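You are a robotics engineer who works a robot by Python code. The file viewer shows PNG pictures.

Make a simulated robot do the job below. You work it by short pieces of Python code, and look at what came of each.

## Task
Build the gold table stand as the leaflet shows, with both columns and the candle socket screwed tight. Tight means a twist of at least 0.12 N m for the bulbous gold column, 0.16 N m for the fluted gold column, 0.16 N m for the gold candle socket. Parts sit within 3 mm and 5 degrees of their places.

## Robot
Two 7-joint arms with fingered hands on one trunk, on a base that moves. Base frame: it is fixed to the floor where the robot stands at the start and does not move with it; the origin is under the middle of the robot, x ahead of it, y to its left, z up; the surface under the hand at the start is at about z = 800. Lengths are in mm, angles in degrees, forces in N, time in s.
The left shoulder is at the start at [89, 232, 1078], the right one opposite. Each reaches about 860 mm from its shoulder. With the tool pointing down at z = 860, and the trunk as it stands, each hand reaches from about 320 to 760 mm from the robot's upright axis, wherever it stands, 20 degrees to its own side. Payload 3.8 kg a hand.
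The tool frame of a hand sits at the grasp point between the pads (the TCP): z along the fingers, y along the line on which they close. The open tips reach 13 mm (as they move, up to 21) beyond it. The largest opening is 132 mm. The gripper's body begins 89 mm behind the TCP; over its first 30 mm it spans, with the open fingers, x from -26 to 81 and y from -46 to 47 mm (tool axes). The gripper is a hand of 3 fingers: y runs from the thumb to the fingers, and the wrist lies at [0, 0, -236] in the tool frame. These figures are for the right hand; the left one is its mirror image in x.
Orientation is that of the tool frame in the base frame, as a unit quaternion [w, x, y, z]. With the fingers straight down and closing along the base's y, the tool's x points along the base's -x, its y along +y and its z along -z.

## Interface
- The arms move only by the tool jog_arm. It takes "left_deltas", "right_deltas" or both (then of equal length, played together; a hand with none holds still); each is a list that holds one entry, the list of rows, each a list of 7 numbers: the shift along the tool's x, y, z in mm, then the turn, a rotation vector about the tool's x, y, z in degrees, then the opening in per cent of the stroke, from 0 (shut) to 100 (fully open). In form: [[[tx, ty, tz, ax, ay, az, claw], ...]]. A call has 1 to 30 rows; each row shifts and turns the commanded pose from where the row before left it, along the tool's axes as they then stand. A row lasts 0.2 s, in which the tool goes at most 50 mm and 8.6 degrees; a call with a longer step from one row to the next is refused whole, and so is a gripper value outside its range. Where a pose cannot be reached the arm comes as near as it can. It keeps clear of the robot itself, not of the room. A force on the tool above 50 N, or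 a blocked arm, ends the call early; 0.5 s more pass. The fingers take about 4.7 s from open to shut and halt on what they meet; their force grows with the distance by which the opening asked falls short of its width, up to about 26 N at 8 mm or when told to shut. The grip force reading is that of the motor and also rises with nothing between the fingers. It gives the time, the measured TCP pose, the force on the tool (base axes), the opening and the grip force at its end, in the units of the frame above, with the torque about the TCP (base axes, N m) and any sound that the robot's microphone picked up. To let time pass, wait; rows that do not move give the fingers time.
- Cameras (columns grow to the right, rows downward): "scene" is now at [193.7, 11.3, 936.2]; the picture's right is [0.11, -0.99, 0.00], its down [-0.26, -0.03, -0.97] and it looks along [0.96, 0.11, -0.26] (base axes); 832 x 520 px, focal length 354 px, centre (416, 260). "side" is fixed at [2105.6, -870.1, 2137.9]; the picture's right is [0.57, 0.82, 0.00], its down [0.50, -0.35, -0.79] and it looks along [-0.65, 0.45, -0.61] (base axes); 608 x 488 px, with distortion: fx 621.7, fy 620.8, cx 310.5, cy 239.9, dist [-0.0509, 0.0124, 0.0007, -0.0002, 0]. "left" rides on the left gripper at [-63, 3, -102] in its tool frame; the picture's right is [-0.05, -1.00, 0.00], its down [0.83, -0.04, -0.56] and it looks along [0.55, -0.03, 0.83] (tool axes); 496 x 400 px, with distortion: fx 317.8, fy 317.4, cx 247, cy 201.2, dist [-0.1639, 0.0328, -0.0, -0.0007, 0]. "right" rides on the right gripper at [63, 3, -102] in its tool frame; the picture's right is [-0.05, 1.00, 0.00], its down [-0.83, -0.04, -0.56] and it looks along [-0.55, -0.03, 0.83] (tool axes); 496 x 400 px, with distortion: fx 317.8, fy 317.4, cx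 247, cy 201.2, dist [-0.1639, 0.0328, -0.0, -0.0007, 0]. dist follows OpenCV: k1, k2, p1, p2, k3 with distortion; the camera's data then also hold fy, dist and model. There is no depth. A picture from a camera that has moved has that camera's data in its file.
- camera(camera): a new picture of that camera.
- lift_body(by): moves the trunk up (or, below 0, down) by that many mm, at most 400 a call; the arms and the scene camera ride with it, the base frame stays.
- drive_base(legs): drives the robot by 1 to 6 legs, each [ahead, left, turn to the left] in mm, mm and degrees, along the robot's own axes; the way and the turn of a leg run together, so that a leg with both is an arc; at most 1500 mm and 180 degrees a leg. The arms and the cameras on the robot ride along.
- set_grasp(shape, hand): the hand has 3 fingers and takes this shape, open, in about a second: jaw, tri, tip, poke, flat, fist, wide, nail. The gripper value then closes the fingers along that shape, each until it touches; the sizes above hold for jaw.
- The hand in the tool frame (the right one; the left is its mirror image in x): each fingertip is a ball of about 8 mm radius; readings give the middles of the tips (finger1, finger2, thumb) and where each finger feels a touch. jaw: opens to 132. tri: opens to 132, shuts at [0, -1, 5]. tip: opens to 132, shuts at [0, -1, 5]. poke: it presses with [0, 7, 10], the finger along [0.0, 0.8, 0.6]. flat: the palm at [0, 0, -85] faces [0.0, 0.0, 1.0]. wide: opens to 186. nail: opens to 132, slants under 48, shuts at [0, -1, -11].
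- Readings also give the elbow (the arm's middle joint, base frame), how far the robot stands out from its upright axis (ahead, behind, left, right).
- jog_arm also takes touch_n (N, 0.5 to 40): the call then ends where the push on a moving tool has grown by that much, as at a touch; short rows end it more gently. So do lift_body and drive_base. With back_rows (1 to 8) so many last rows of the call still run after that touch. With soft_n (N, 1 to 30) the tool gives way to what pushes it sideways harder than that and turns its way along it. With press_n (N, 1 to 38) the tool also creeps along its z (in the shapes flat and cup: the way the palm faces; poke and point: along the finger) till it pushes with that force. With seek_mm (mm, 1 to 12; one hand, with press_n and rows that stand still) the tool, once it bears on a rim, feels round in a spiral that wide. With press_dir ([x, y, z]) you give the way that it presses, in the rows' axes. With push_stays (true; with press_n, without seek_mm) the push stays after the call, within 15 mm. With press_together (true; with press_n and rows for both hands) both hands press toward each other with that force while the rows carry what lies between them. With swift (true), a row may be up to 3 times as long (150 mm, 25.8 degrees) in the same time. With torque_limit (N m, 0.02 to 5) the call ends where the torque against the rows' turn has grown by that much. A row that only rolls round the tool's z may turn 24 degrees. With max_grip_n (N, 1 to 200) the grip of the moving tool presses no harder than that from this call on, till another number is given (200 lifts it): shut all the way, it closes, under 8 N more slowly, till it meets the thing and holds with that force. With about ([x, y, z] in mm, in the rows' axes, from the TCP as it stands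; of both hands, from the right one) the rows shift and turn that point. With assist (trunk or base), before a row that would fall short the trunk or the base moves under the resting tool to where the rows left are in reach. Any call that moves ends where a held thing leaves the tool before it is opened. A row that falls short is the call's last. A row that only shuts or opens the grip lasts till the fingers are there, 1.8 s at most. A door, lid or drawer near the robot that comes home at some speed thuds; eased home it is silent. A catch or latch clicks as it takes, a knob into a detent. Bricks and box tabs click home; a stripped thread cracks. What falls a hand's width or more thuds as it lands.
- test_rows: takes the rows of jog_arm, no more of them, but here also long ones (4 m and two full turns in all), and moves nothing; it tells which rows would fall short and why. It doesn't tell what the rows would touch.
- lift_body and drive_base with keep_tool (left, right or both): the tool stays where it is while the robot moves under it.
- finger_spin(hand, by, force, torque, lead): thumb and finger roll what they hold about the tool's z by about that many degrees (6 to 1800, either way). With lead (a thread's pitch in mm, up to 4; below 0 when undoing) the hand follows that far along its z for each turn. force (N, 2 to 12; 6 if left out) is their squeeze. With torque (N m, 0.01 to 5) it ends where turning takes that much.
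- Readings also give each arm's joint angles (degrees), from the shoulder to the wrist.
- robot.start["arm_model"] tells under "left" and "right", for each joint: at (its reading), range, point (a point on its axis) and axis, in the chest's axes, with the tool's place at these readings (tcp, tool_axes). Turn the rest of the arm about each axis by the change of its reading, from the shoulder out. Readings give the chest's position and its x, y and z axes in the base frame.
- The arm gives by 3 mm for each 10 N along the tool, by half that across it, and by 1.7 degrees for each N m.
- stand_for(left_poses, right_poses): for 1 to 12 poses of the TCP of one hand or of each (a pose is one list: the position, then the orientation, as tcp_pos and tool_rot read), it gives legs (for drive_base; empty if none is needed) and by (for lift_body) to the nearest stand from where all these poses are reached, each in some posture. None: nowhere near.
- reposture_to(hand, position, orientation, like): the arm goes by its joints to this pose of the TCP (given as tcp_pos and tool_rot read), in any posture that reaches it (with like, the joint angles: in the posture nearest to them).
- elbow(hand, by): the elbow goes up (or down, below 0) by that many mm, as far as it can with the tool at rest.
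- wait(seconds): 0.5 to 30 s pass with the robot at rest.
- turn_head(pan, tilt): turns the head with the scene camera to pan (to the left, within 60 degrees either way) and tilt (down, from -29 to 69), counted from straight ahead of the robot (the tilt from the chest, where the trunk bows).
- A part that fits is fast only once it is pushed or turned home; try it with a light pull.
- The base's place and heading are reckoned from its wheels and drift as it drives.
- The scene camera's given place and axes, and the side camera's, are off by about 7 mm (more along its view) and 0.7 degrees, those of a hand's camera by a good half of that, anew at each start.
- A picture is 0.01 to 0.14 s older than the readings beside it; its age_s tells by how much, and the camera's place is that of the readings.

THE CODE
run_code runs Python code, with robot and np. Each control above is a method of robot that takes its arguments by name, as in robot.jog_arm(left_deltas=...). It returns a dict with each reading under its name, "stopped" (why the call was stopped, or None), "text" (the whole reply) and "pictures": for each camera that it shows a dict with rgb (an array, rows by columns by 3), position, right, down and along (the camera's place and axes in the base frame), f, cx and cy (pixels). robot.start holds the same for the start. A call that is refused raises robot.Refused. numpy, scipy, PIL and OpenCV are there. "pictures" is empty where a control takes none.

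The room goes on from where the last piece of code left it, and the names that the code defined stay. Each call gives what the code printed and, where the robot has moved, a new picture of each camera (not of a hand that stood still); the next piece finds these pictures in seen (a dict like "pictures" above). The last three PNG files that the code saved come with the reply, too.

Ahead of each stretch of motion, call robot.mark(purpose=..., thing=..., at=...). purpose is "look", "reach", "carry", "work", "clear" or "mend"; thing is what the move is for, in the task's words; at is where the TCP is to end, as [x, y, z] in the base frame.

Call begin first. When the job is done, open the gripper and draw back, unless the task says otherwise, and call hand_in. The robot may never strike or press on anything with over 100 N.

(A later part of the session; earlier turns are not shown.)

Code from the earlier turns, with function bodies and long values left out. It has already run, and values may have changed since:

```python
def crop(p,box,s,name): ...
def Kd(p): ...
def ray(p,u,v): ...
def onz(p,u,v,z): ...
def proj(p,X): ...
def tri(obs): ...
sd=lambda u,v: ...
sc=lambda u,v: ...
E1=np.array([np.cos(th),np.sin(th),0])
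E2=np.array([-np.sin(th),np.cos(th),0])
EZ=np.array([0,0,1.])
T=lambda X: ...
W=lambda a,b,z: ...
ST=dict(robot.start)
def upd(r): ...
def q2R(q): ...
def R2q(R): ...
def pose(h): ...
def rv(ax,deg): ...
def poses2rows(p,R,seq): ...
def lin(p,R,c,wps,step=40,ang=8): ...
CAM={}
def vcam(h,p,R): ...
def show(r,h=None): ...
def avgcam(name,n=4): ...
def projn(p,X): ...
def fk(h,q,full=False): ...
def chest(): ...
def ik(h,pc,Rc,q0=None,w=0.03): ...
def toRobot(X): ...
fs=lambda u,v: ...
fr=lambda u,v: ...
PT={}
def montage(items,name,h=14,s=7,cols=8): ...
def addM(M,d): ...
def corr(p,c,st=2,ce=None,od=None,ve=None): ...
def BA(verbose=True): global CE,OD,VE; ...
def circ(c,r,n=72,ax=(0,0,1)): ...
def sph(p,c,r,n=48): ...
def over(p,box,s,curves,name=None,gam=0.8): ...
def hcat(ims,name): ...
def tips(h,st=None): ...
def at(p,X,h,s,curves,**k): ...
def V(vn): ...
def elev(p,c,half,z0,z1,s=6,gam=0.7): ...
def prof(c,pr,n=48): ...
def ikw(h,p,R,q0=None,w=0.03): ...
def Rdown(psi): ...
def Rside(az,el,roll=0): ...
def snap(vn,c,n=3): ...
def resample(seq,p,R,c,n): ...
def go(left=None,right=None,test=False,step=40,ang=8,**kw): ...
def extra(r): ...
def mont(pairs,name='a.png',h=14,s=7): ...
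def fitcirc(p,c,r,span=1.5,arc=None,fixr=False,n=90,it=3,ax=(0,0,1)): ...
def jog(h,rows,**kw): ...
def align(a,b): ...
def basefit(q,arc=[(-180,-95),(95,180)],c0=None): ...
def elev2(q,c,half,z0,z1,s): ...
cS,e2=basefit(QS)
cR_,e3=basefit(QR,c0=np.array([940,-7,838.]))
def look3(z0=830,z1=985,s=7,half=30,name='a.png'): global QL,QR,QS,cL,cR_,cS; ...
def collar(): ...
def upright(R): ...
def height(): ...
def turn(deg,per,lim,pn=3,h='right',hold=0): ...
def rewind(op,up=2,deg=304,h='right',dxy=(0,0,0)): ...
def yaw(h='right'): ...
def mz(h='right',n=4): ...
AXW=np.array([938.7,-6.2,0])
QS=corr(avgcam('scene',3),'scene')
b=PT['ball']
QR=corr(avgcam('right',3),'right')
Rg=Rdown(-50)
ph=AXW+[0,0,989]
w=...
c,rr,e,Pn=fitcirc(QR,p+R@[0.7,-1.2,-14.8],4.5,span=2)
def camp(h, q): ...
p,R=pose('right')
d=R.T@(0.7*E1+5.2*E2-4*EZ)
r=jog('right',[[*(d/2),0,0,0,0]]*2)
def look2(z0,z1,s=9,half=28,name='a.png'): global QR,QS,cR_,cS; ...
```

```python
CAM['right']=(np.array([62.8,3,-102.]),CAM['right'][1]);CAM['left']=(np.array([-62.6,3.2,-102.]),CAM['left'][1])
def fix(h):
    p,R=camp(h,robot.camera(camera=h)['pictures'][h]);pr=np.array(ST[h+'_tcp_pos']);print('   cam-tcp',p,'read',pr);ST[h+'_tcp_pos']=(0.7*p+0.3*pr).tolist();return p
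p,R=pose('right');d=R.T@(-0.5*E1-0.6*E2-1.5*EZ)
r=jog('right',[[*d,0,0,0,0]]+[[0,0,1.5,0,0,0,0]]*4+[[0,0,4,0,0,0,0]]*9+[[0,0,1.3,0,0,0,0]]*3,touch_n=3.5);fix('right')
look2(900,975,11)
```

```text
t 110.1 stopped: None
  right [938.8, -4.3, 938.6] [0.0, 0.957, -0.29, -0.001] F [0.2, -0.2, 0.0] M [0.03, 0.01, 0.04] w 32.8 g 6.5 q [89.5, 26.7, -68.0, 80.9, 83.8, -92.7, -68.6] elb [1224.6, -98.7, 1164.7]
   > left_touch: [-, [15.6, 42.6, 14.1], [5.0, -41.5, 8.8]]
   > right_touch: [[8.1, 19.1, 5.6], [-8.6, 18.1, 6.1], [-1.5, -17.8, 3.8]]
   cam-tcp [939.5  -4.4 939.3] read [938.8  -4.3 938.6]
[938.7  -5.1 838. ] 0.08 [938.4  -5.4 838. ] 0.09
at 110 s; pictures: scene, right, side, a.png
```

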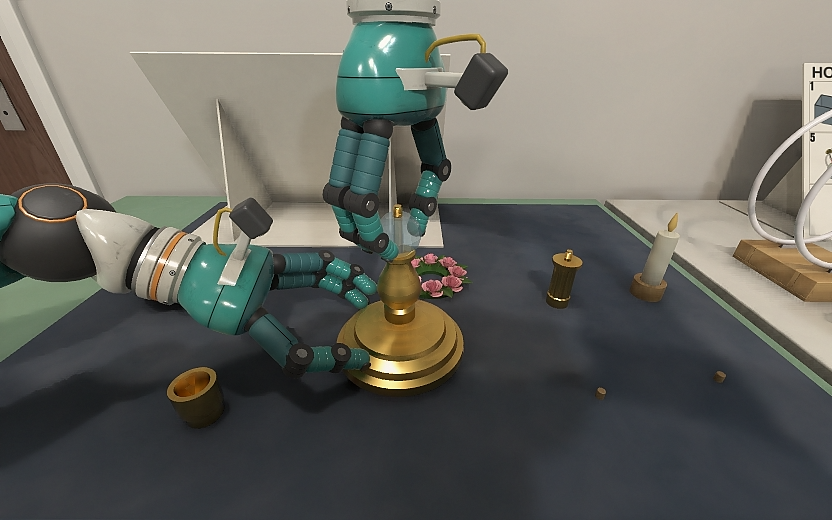

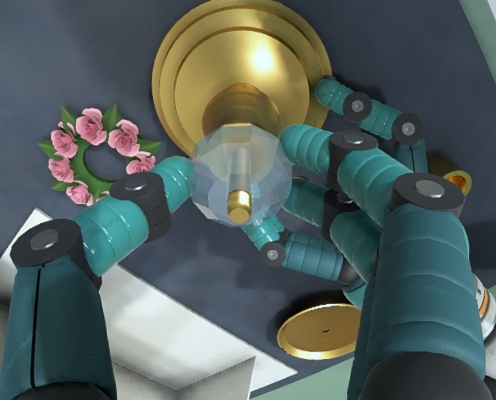

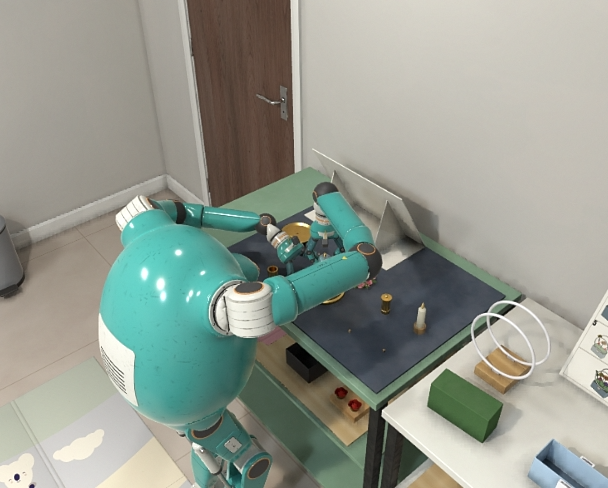

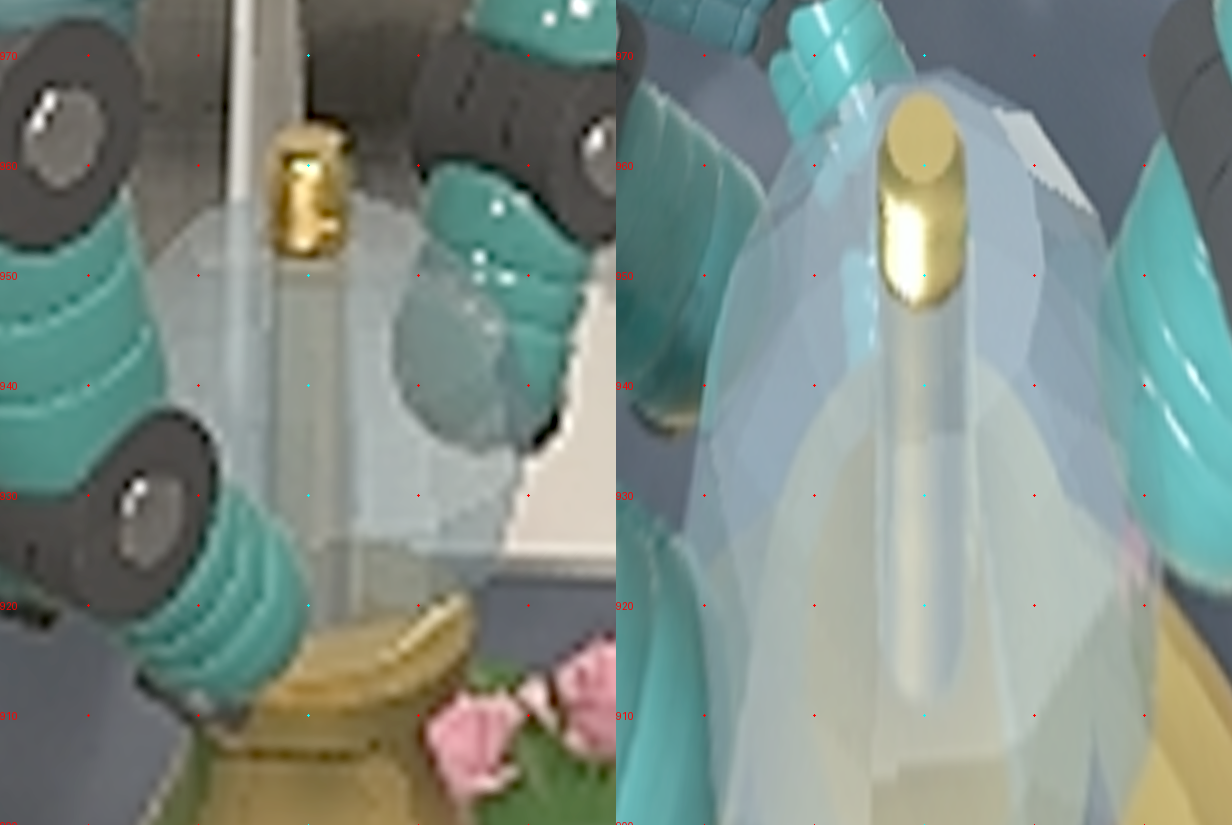

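```python
AXW=np.array([938.8,-5.2,0])
p,R=pose('right');robot.mark(purpose='clear',thing='glass ball',at=[p[0],p[1],990])
r=jog('right',[[0,0,0,0,0,0,38]])
Rg=Rdown(-100);pf=np.r_[PT['fluttop'][:2],902]
w=[(np.r_[p[:2],988],R,38,25),(np.r_[p[:2],996]+35*E1+14*E2,Rdown(-58),38),(pf+[0,0,55]-25*E1-10*E2,Rdown(-88),37),(pf,Rg,36,30)]
robot.mark(purpose='reach',thing='fluted gold column',at=np.r_[pf[:2],847.5].tolist())
r=go(right=w);fix('right')
QR=corr(avgcam('right',3),'right');QS=corr(avgcam('scene',3),'scene')
c,rr,e,Pn=fitcirc(QR,np.r_[pf[:2],866],15.3,span=3);c2,rr2,e2,Pn2=fitcirc(QS,np.r_[pf[:2],866],15.3,span=3);p,R=pose('right');print(c,rr,e,R.T@(c-p),c2,rr2,e2)
print(tri([(QR,*projn(QR,c)),(QS,*projn(QS,c2))]))
hcat([at(QR,c,65,7,[Pn]),elev(QS,basefit(QS)[0],30,830,975,6)],'a.png')
```

```text
t 111.2 stopped: None
  right [938.8, -4.7, 938.3] [0.0, 0.957, -0.29, -0.001] F [0.0, -1.0, -0.7] M [0.0, 0.02, 0.03] w 49.0 g 0.1 q [89.4, 26.7, -68.1, 80.8, 83.8, -92.6, -68.7] elb [1224.6, -98.7, 1164.7]
   > left_mean force: [-0.42, -0.3, 11.96]
   > left_touch: [-, [15.7, 41.9, 13.7], [4.8, -41.0, 9.2]]
   > right_mean force: [0.05, 0.08, 0.6]
t 113.8 stopped: None
  right [1118.2, 93.7, 903.7] [-0.001, 0.99, 0.143, 0.003] F [-0.2, -0.5, 0.2] M [0.0, 0.01, 0.01] w 47.9 g 0.1 q [80.8, 44.6, -66.7, 74.5, 83.0, -88.3, -144.4] elb [1332.2, -112.7, 1153.5]
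   > left_touch: [-, [16.4, 41.0, 13.4], [4.8, -40.8, 9.0]]
   cam-tcp [1117.5   93.2  904. ] read [1118.2   93.7  903.7]
[1116.8   91.3  866. ] 16.343856344049534 0.05061694351982382 [-1.6  1.8 37.9] [1119.4   95.5  866. ] 16.172372528841613 0.1690029822318202
(array([1117.8,   91.5,  868.2]), array([0.1, 0.1]))
at 114 s; pictures: scene, right, side, a.png
```

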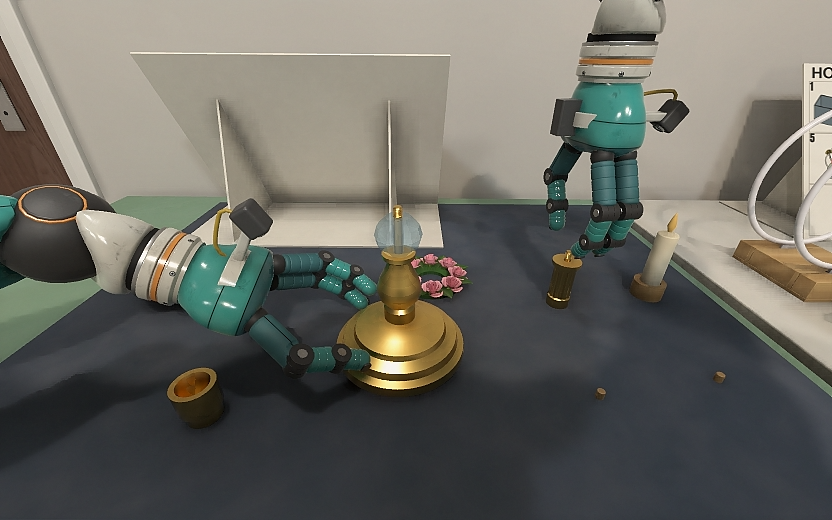

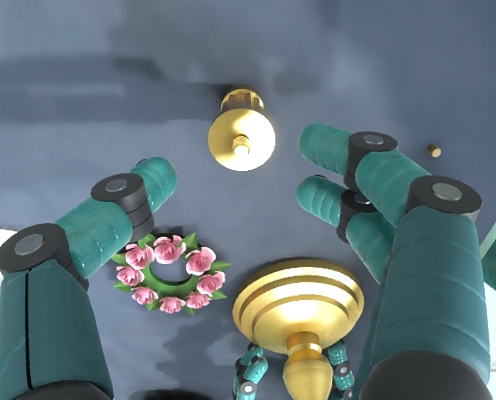

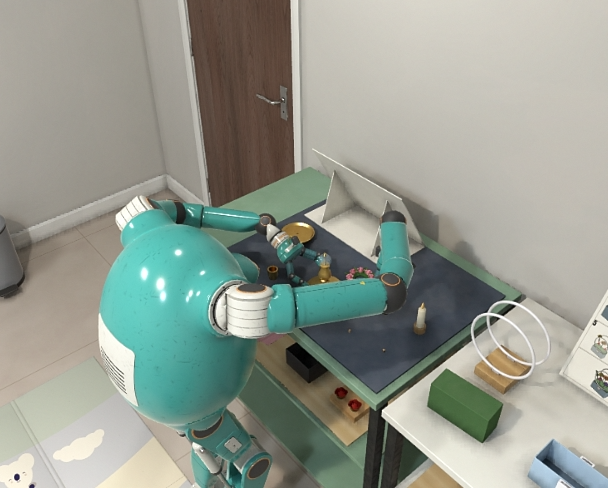

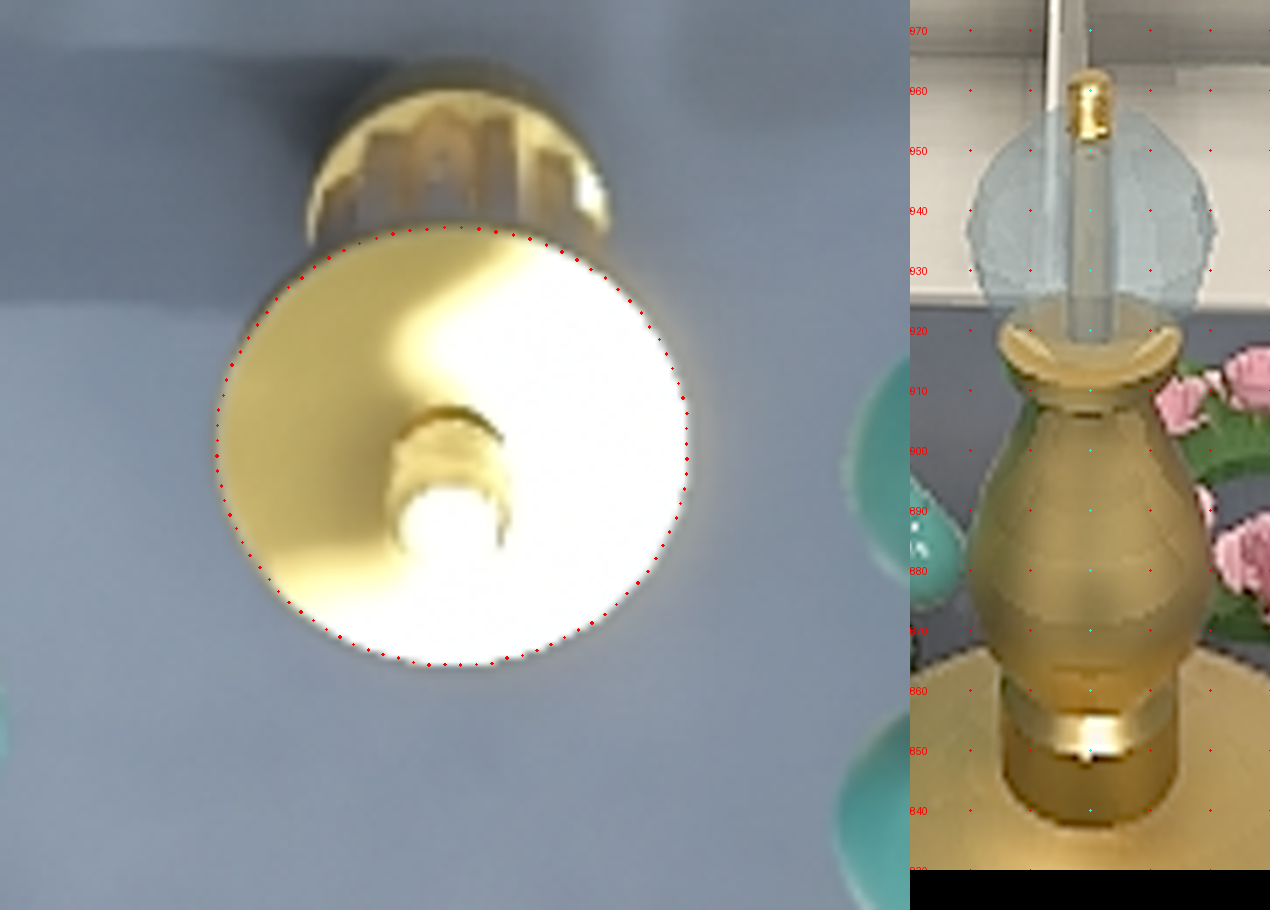

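```python
r=jog('right',[[-0.6,0,25,0,0,0,35],[0,0,21,0,0,0,32],[0,0,10.5,0,0,0,28],[0]*7],max_grip_n=9);print(r['right_fingertips']);fix('right')
QR=corr(avgcam('right',3),'right');p,R=pose('right')
c,rr,e,Pn=fitcirc(QR,[1117.6,91.5,867.7],16.1,span=3);print(c,rr,e,R.T@(c-p))
c2,rr2,e2,Pn2=fitcirc(QR,c+[0,0,12],3.1,span=1);print(c2,rr2,e2,R.T@(c2-p));FL0=QR;FLc=R.T@(c-p)
over(QR,(150,90,330,270),6,[Pn,Pn2],'a.png')
```

```text
t 116.3 stopped: None
  right [1118.4, 93.1, 848.1] [-0.001, 0.99, 0.143, 0.003] F [-0.1, 0.3, -0.2] M [0.03, -0.03, 0.01] w 16.8 g 9.3 q [77.2, 42.1, -69.7, 71.6, 80.7, -82.6, -145.4] elb [1327.2, -114.9, 1128.1]
   > left_touch: [-, [16.0, 41.9, 14.4], [4.1, -41.3, 7.5]]
   > right_touch: [[7.6, 12.5, 4.7], [-8.2, 11.6, 5.3], [1.0, -9.7, 4.8]]
[[11.2, 18.0, 5.6], [-12.4, 16.2, 5.0], [0.2, -17.2, 3.8]]
   cam-tcp [1117.8   92.6  847.2] read [1118.4   93.1  848.1]
[1119.5   89.6  867.7] 16.05179244423347 0.10506555794926875 [  0.8   3.4 -20.2]
[1119.9   89.2  879.7] 3.0033906641890047 0.04741728454676464 [  1.    3.8 -32.2]
at 116 s; pictures: scene, right, side, a.png
```

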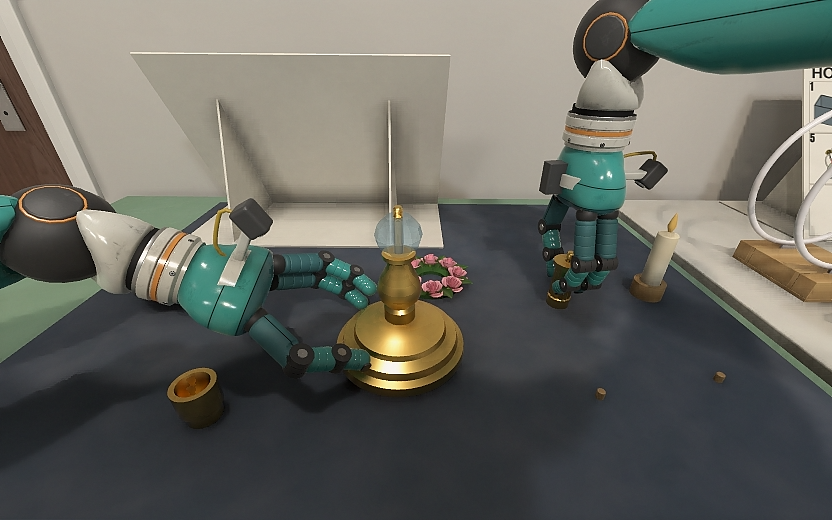

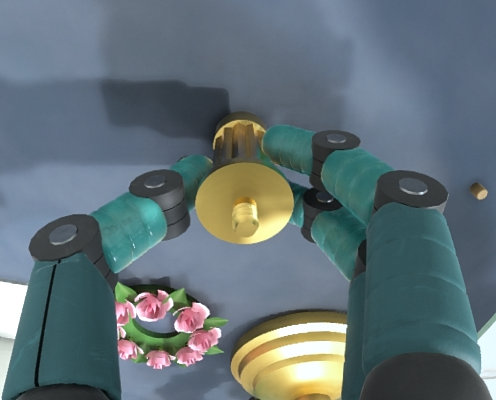

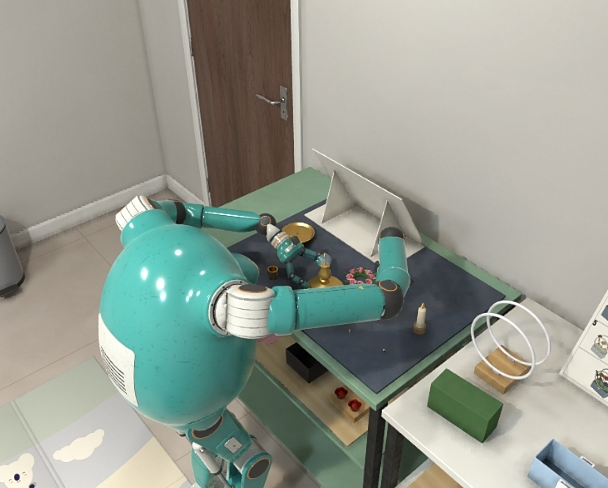

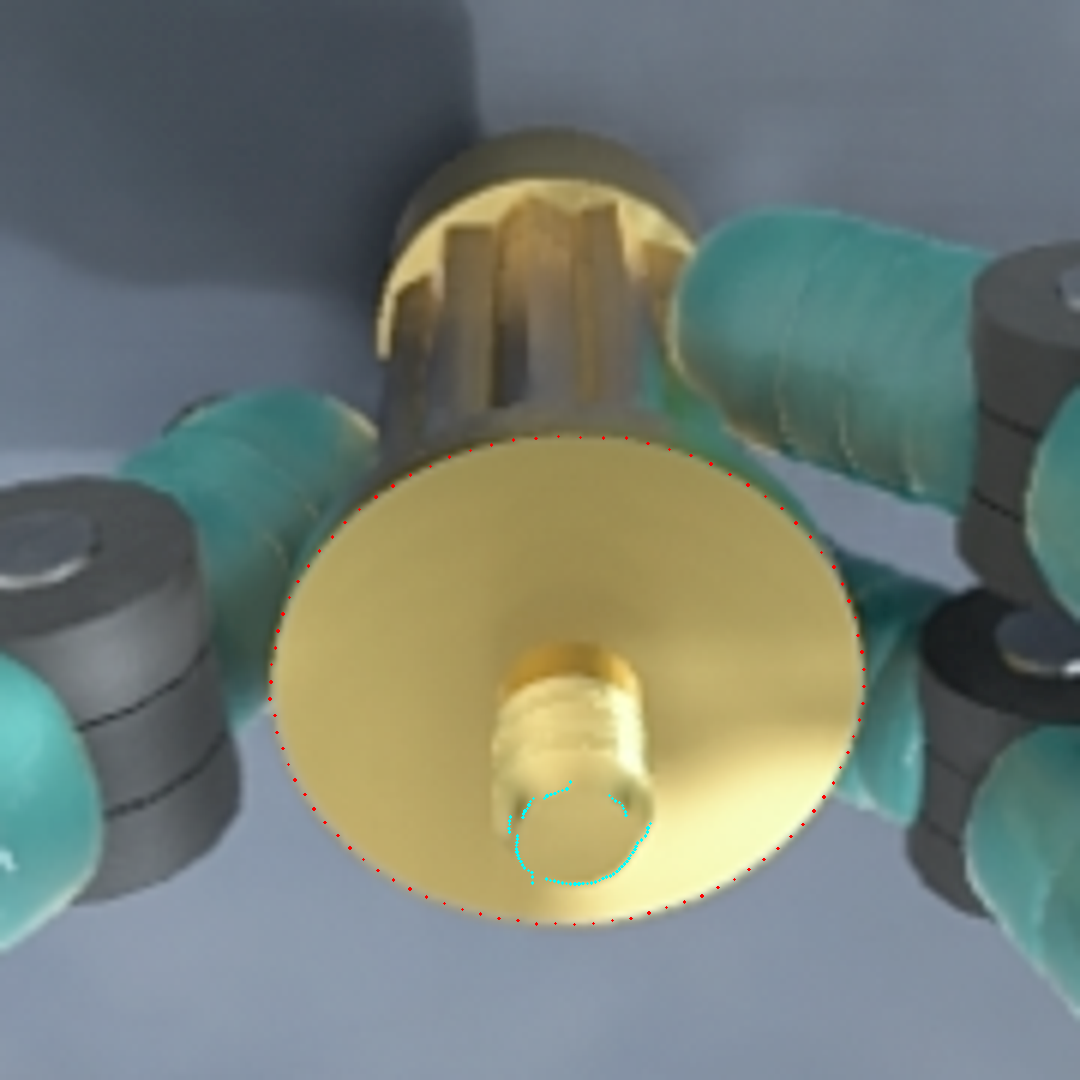

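```python
p,R=pose('right');FT=np.array([-0.1,1.3,41]);axT=FT-FLc;axT/=np.linalg.norm(axT)
Rg=Rdown(-130);Rg=align(Rg@axT,-EZ)@Rg;ph=AXW+[0,0,969]-Rg@FT
w=[(p+[0,0,16],R,0,8),(p+[-6,-4,80],R,0,32),(ph+E1*50+E2*22+[0,0,10],Rg,0,40),(ph+[0,0,10],Rg,0,30),(ph,Rg,0,10)]
go(right=w,test=True)
robot.mark(purpose='carry',thing='fluted gold column',at=(ph-[0,0,11]).tolist())
r=go(right=w);print(r['right_fingertips']);fix('right')
look2(z0=930,z1=1050,s=9,half=28)
p,R=pose('right');c,rr,e,Pn=fitcirc(QR,p+R@FLc,16.1,span=2);print(c,rr,e,R.T@(c-p))
```

```text
13 every row is in reach
right fingertips at the last pose, as now bent (base frame): [[958.0, -6.0, 1005.0], [940.0, -22.0, 1005.0], [924.0, 10.0, 1005.0]]
t 119.7 stopped: None
  right [935.8, -1.2, 1009.1] [0.014, 0.92, 0.393, 0.012] F [0.0, 0.5, -1.3] M [-0.04, -0.02, 0.0] w 16.9 g 9.4 q [96.4, 26.1, -65.4, 76.5, 89.6, -99.5, -149.7] elb [1208.9, -98.0, 1206.1]
   > left_touch: [-, [16.7, 42.5, 14.0], [5.7, -41.4, 9.2]]
   > right_touch: [[8.1, 12.8, 5.1], [-8.2, 11.3, 5.7], [0.2, -9.7, 4.1]]
[[11.2, 18.0, 5.6], [-12.4, 16.2, 5.0], [0.2, -17.2, 3.8]]
   cam-tcp [ 936.4   -1.6 1008.8] read [ 935.8   -1.2 1009.1]
[938.8  -5.2 838. ] 0.08 [938.3  -6.3 838. ] 0.05
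[ 938.6   -2.9 1029.2] 16.02913551765981 0.03978682753975704 [  0.8   3.4 -20.2]
at 120 s; pictures: scene, right, side, a.png
```

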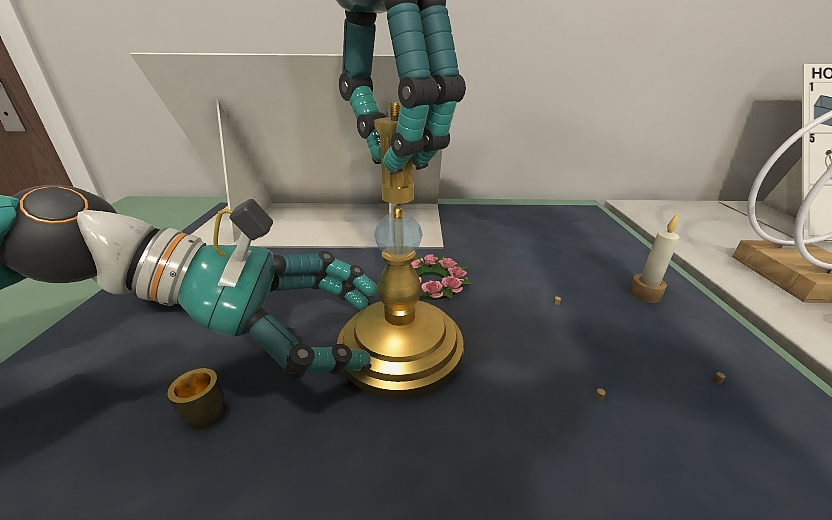

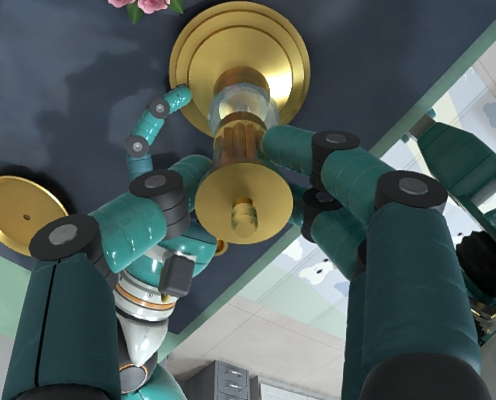

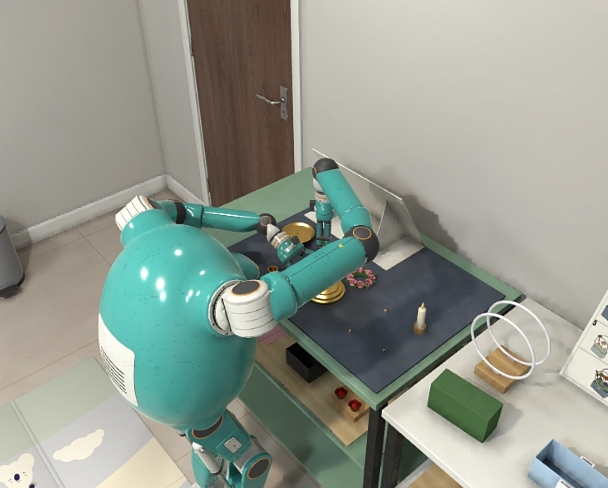

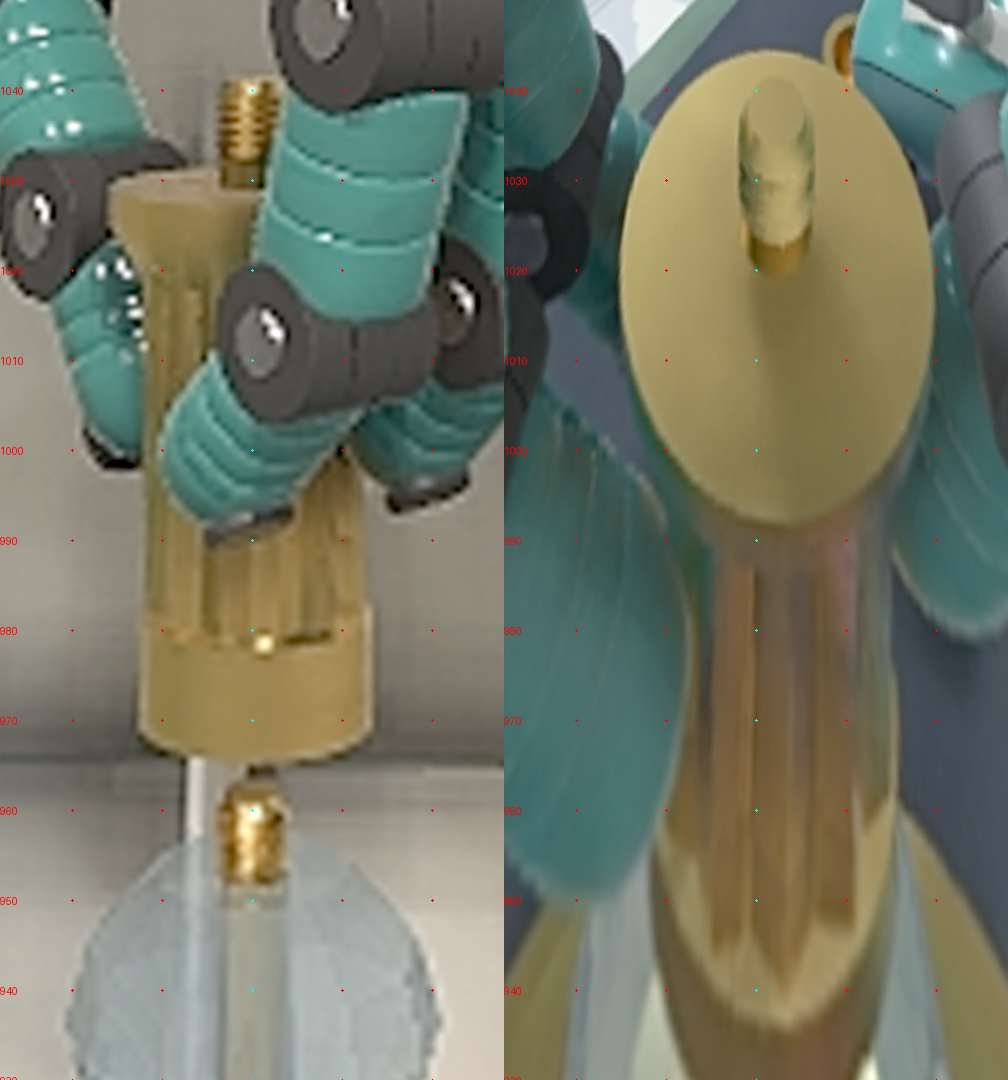

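```python
p,R=pose('right');d=R.T@(-0.5*E1-2.8*E2-3.5*EZ);ax=R.T@-EZ
r=jog('right',[[*(d/2),0,0,0,0]]*2+[[*(ax*1.2),0,0,0,0]]*2)
r=jog('right',[[0]*7]*7,press_n=4,press_dir=ax.tolist());fix('right')
look2(z0=930,z1=1050,s=9,half=28)
```

```text
t 120.7 stopped: None
  right [937.4, -5.4, 1003.3] [0.014, 0.92, 0.393, 0.012] F [0.5, -0.4, -1.0] M [-0.02, 0.0, 0.02] w 16.9 g 8.2 q [95.7, 26.5, -65.5, 77.7, 89.3, -99.2, -149.1] elb [1211.1, -97.3, 1203.6]
   > left_touch: [-, [15.8, 42.5, 13.6], [4.8, -41.3, 8.6]]
   > right_touch: [[8.1, 13.0, 5.1], [-7.8, 10.9, 5.2], [0.0, -10.1, 3.6]]
t 122.4 stopped: None
  right [937.9, -4.9, 1001.4] [0.014, 0.92, 0.393, 0.012] F [1.1, 0.8, 1.9] M [0.03, 0.01, -0.03] w 17.2 g 9.1 q [95.6, 26.3, -65.6, 77.7, 89.1, -99.0, -149.1] elb [1212.2, -96.8, 1201.4]
   > left_mean force: [-0.8, 0.0, 12.28]
   > left_touch: [-, [16.2, 42.4, 14.2], [5.4, -41.4, 8.5]]
   > right_mean force: [0.0, 0.14, 2.85]
   > right_touch: [[7.9, 13.0, 4.0], [-7.8, 11.6, 5.5], [-0.2, -10.4, 3.5]]
   cam-tcp [ 937.4   -5.4 1001.9] read [ 937.9   -4.9 1001.4]
[938.7  -5.2 838. ] 0.08 [938.5  -7.3 838. ] 0.04
at 122 s; pictures: scene, right, side, a.png
```

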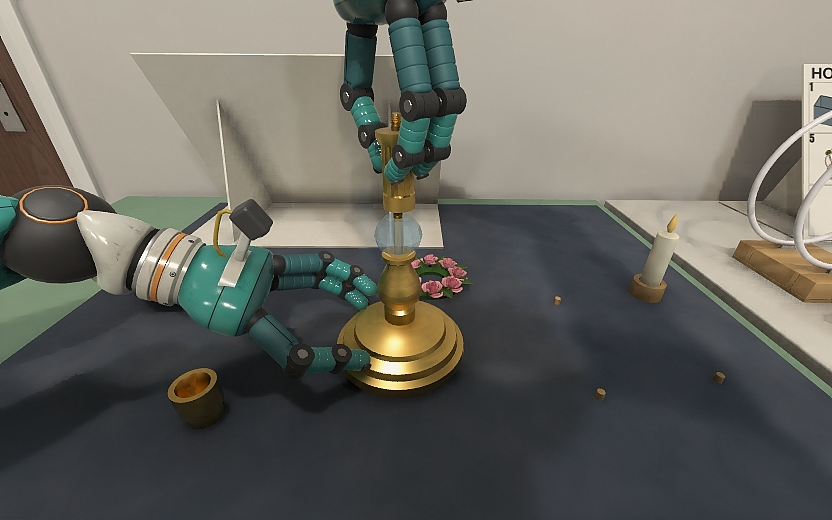

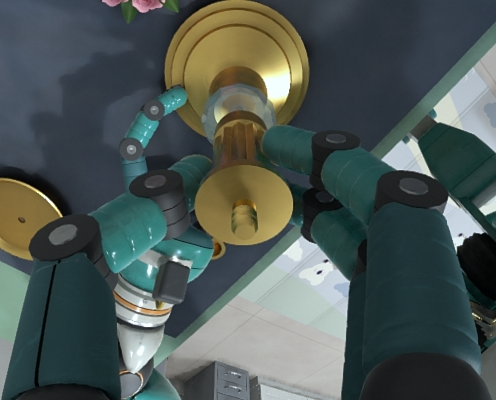

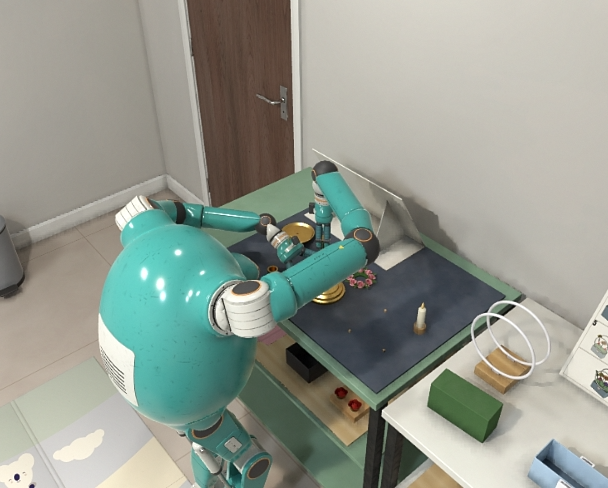

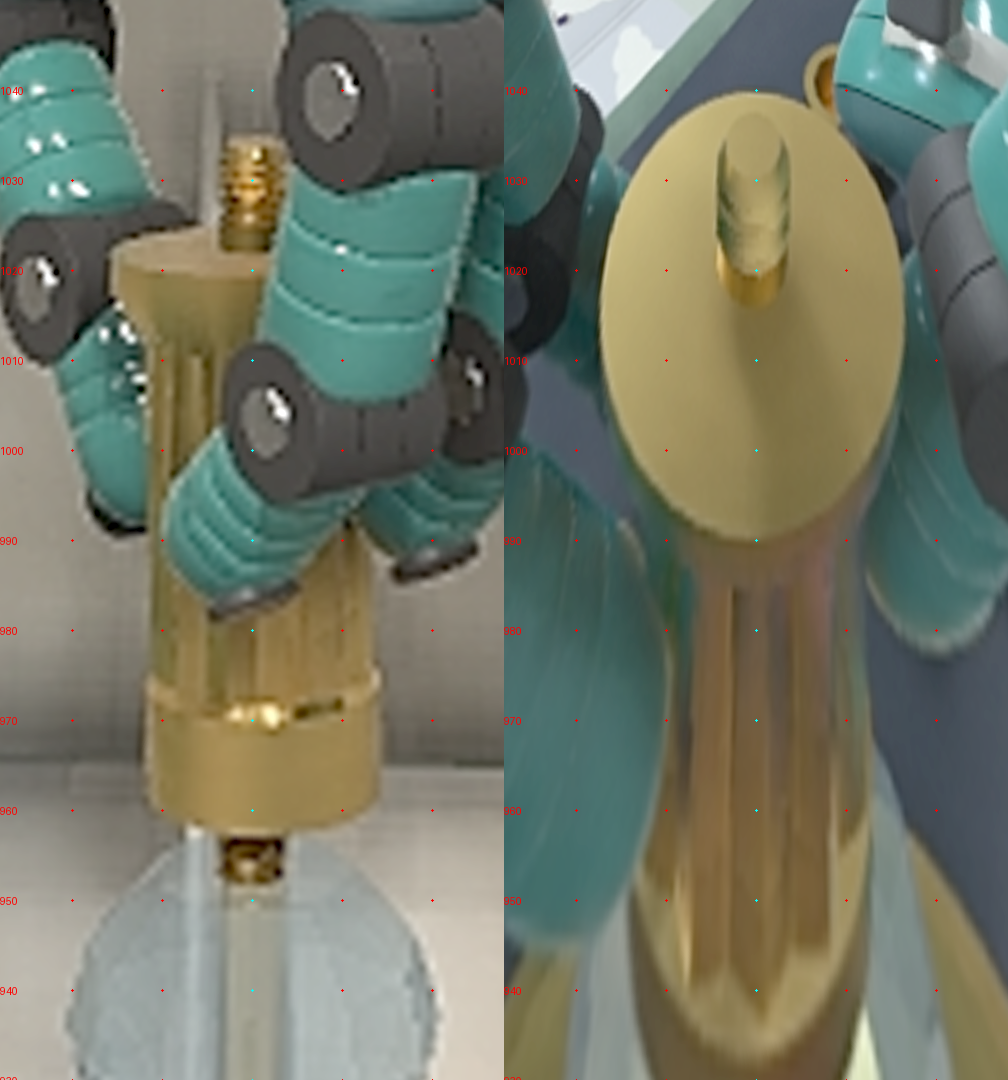

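```python
p,R=pose('right');foot=p+R@FT;Rc=align(-1.3*E1+70*EZ,EZ)
p2=foot-1.4*E1+Rc@(p-foot);rows=poses2rows(p,R,lin(p,R,0,[(p2,Rc@R,0)],ang=.4))
r=jog('right',rows+[[0]*7]*6,press_n=3,press_dir=(R.T@-EZ).tolist());fix('right')
look2(z0=930,z1=1050,s=9,half=28)
```

```text
t 124.3 stopped: None
  right [935.6, -5.2, 997.9] [0.009, 0.92, 0.392, 0.003] F [0.9, -1.3, 3.8] M [0.0, -0.01, -0.01] w 17.2 g 9.0 q [94.7, 26.7, -65.3, 78.4, 88.8, -98.0, -149.1] elb [1213.9, -98.8, 1198.4]
   > left_mean force: [-0.48, -0.26, 11.41]
   > left_touch: [-, [16.0, 41.9, 14.8], [5.2, -41.3, 8.9]]
   > right_mean force: [0.52, -0.74, 1.03]
   > right_touch: [[8.5, 13.5, 5.6], [-7.7, 11.3, 4.5], [0.5, -10.1, 4.0]]
   cam-tcp [935.7  -5.6 998.2] read [935.6  -5.2 997.9]
[938.8  -5.1 838. ] 0.09 [937.6  -7.5 838. ] 0.04
at 124 s; pictures: scene, right, side, a.png
```

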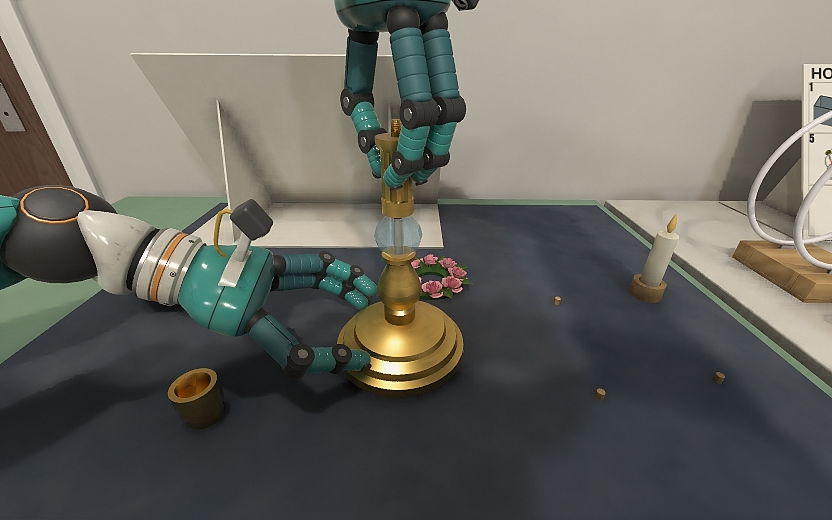

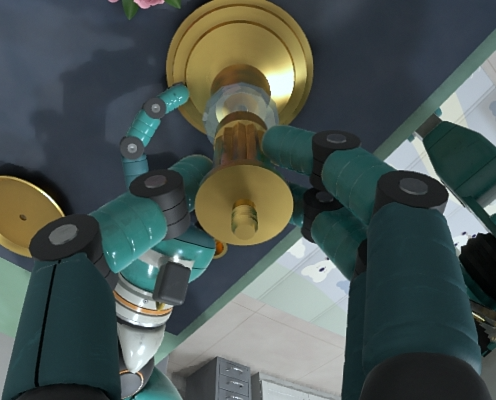

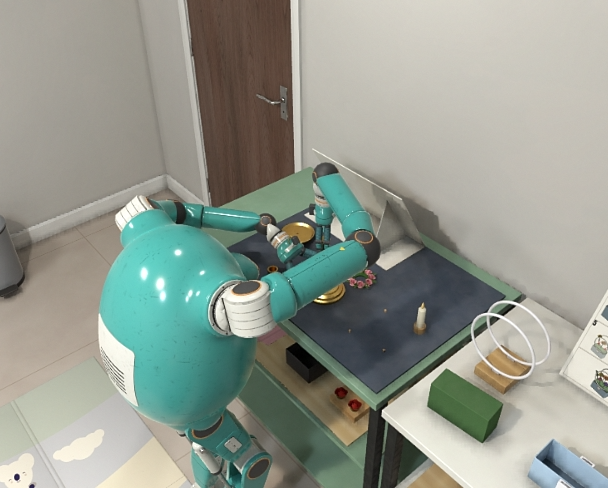

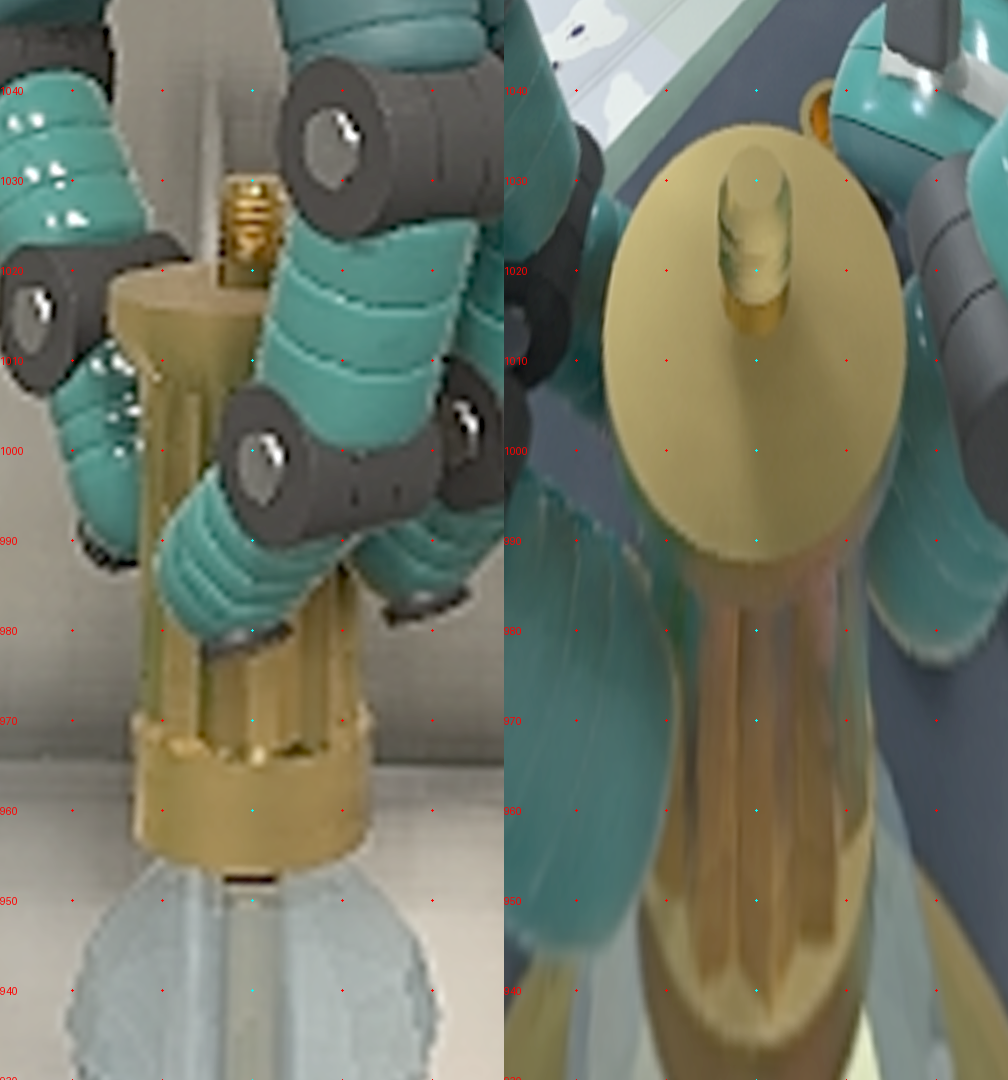

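```python
p,R=pose('right');robot.mark(purpose='work',thing='fluted gold column',at=(p-[0,0,4]).tolist())
ax=R.T@-EZ
for k in range(2):
    r=jog('right',[[0,0,0,*(ax*8.4),0]]*18,press_n=3,press_dir=ax.tolist(),about=[0.2,1.9,5],torque_limit=0.14)
    if r['stopped'] or np.linalg.norm(r['right_wrist_force'][:2])>6: break
fix('right');look2(z0=930,z1=1050,s=9,half=28);TOT=302
```

```text
t 128.4 stopped: None
  right [941.3, -4.9, 996.1] [-0.004, -0.606, 0.795, 0.006] F [2.9, 1.3, 1.1] M [0.02, -0.03, 0.01] w 17.3 g 9.2 q [90.4, 27.0, -59.4, 81.8, 83.7, -100.9, 3.3] elb [1222.3, -98.0, 1178.5]
   > left_touch: [-, [16.1, 42.7, 14.7], [5.0, -40.5, 9.0]]
   > right_touch: [[8.4, 12.7, 4.8], [-8.1, 11.0, 5.1], [0.0, -10.1, 3.7]]
t 132.4 stopped: None
  right [937.4, -6.3, 995.0] [0.008, 0.619, 0.785, 0.006] F [1.7, -1.6, 1.7] M [-0.03, -0.02, 0.05] w 17.2 g 8.7 q [85.7, 20.8, -50.1, 79.4, 74.3, -110.0, 152.8] elb [1201.9, -102.3, 1143.4]
   > left_touch: [-, [15.8, 42.6, 14.3], [4.7, -41.1, 8.1]]
   > right_touch: [[8.7, 12.8, 5.2], [-7.7, 12.0, 4.7], [-0.3, -9.7, 3.8]]
   cam-tcp [936.4  -7.2 995.9] read [937.4  -6.3 995. ]
[938.6  -5.1 838. ] 0.07 [939.2  -6.5 838. ] 0.05
at 132 s; pictures: scene, right, side, a.png
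```

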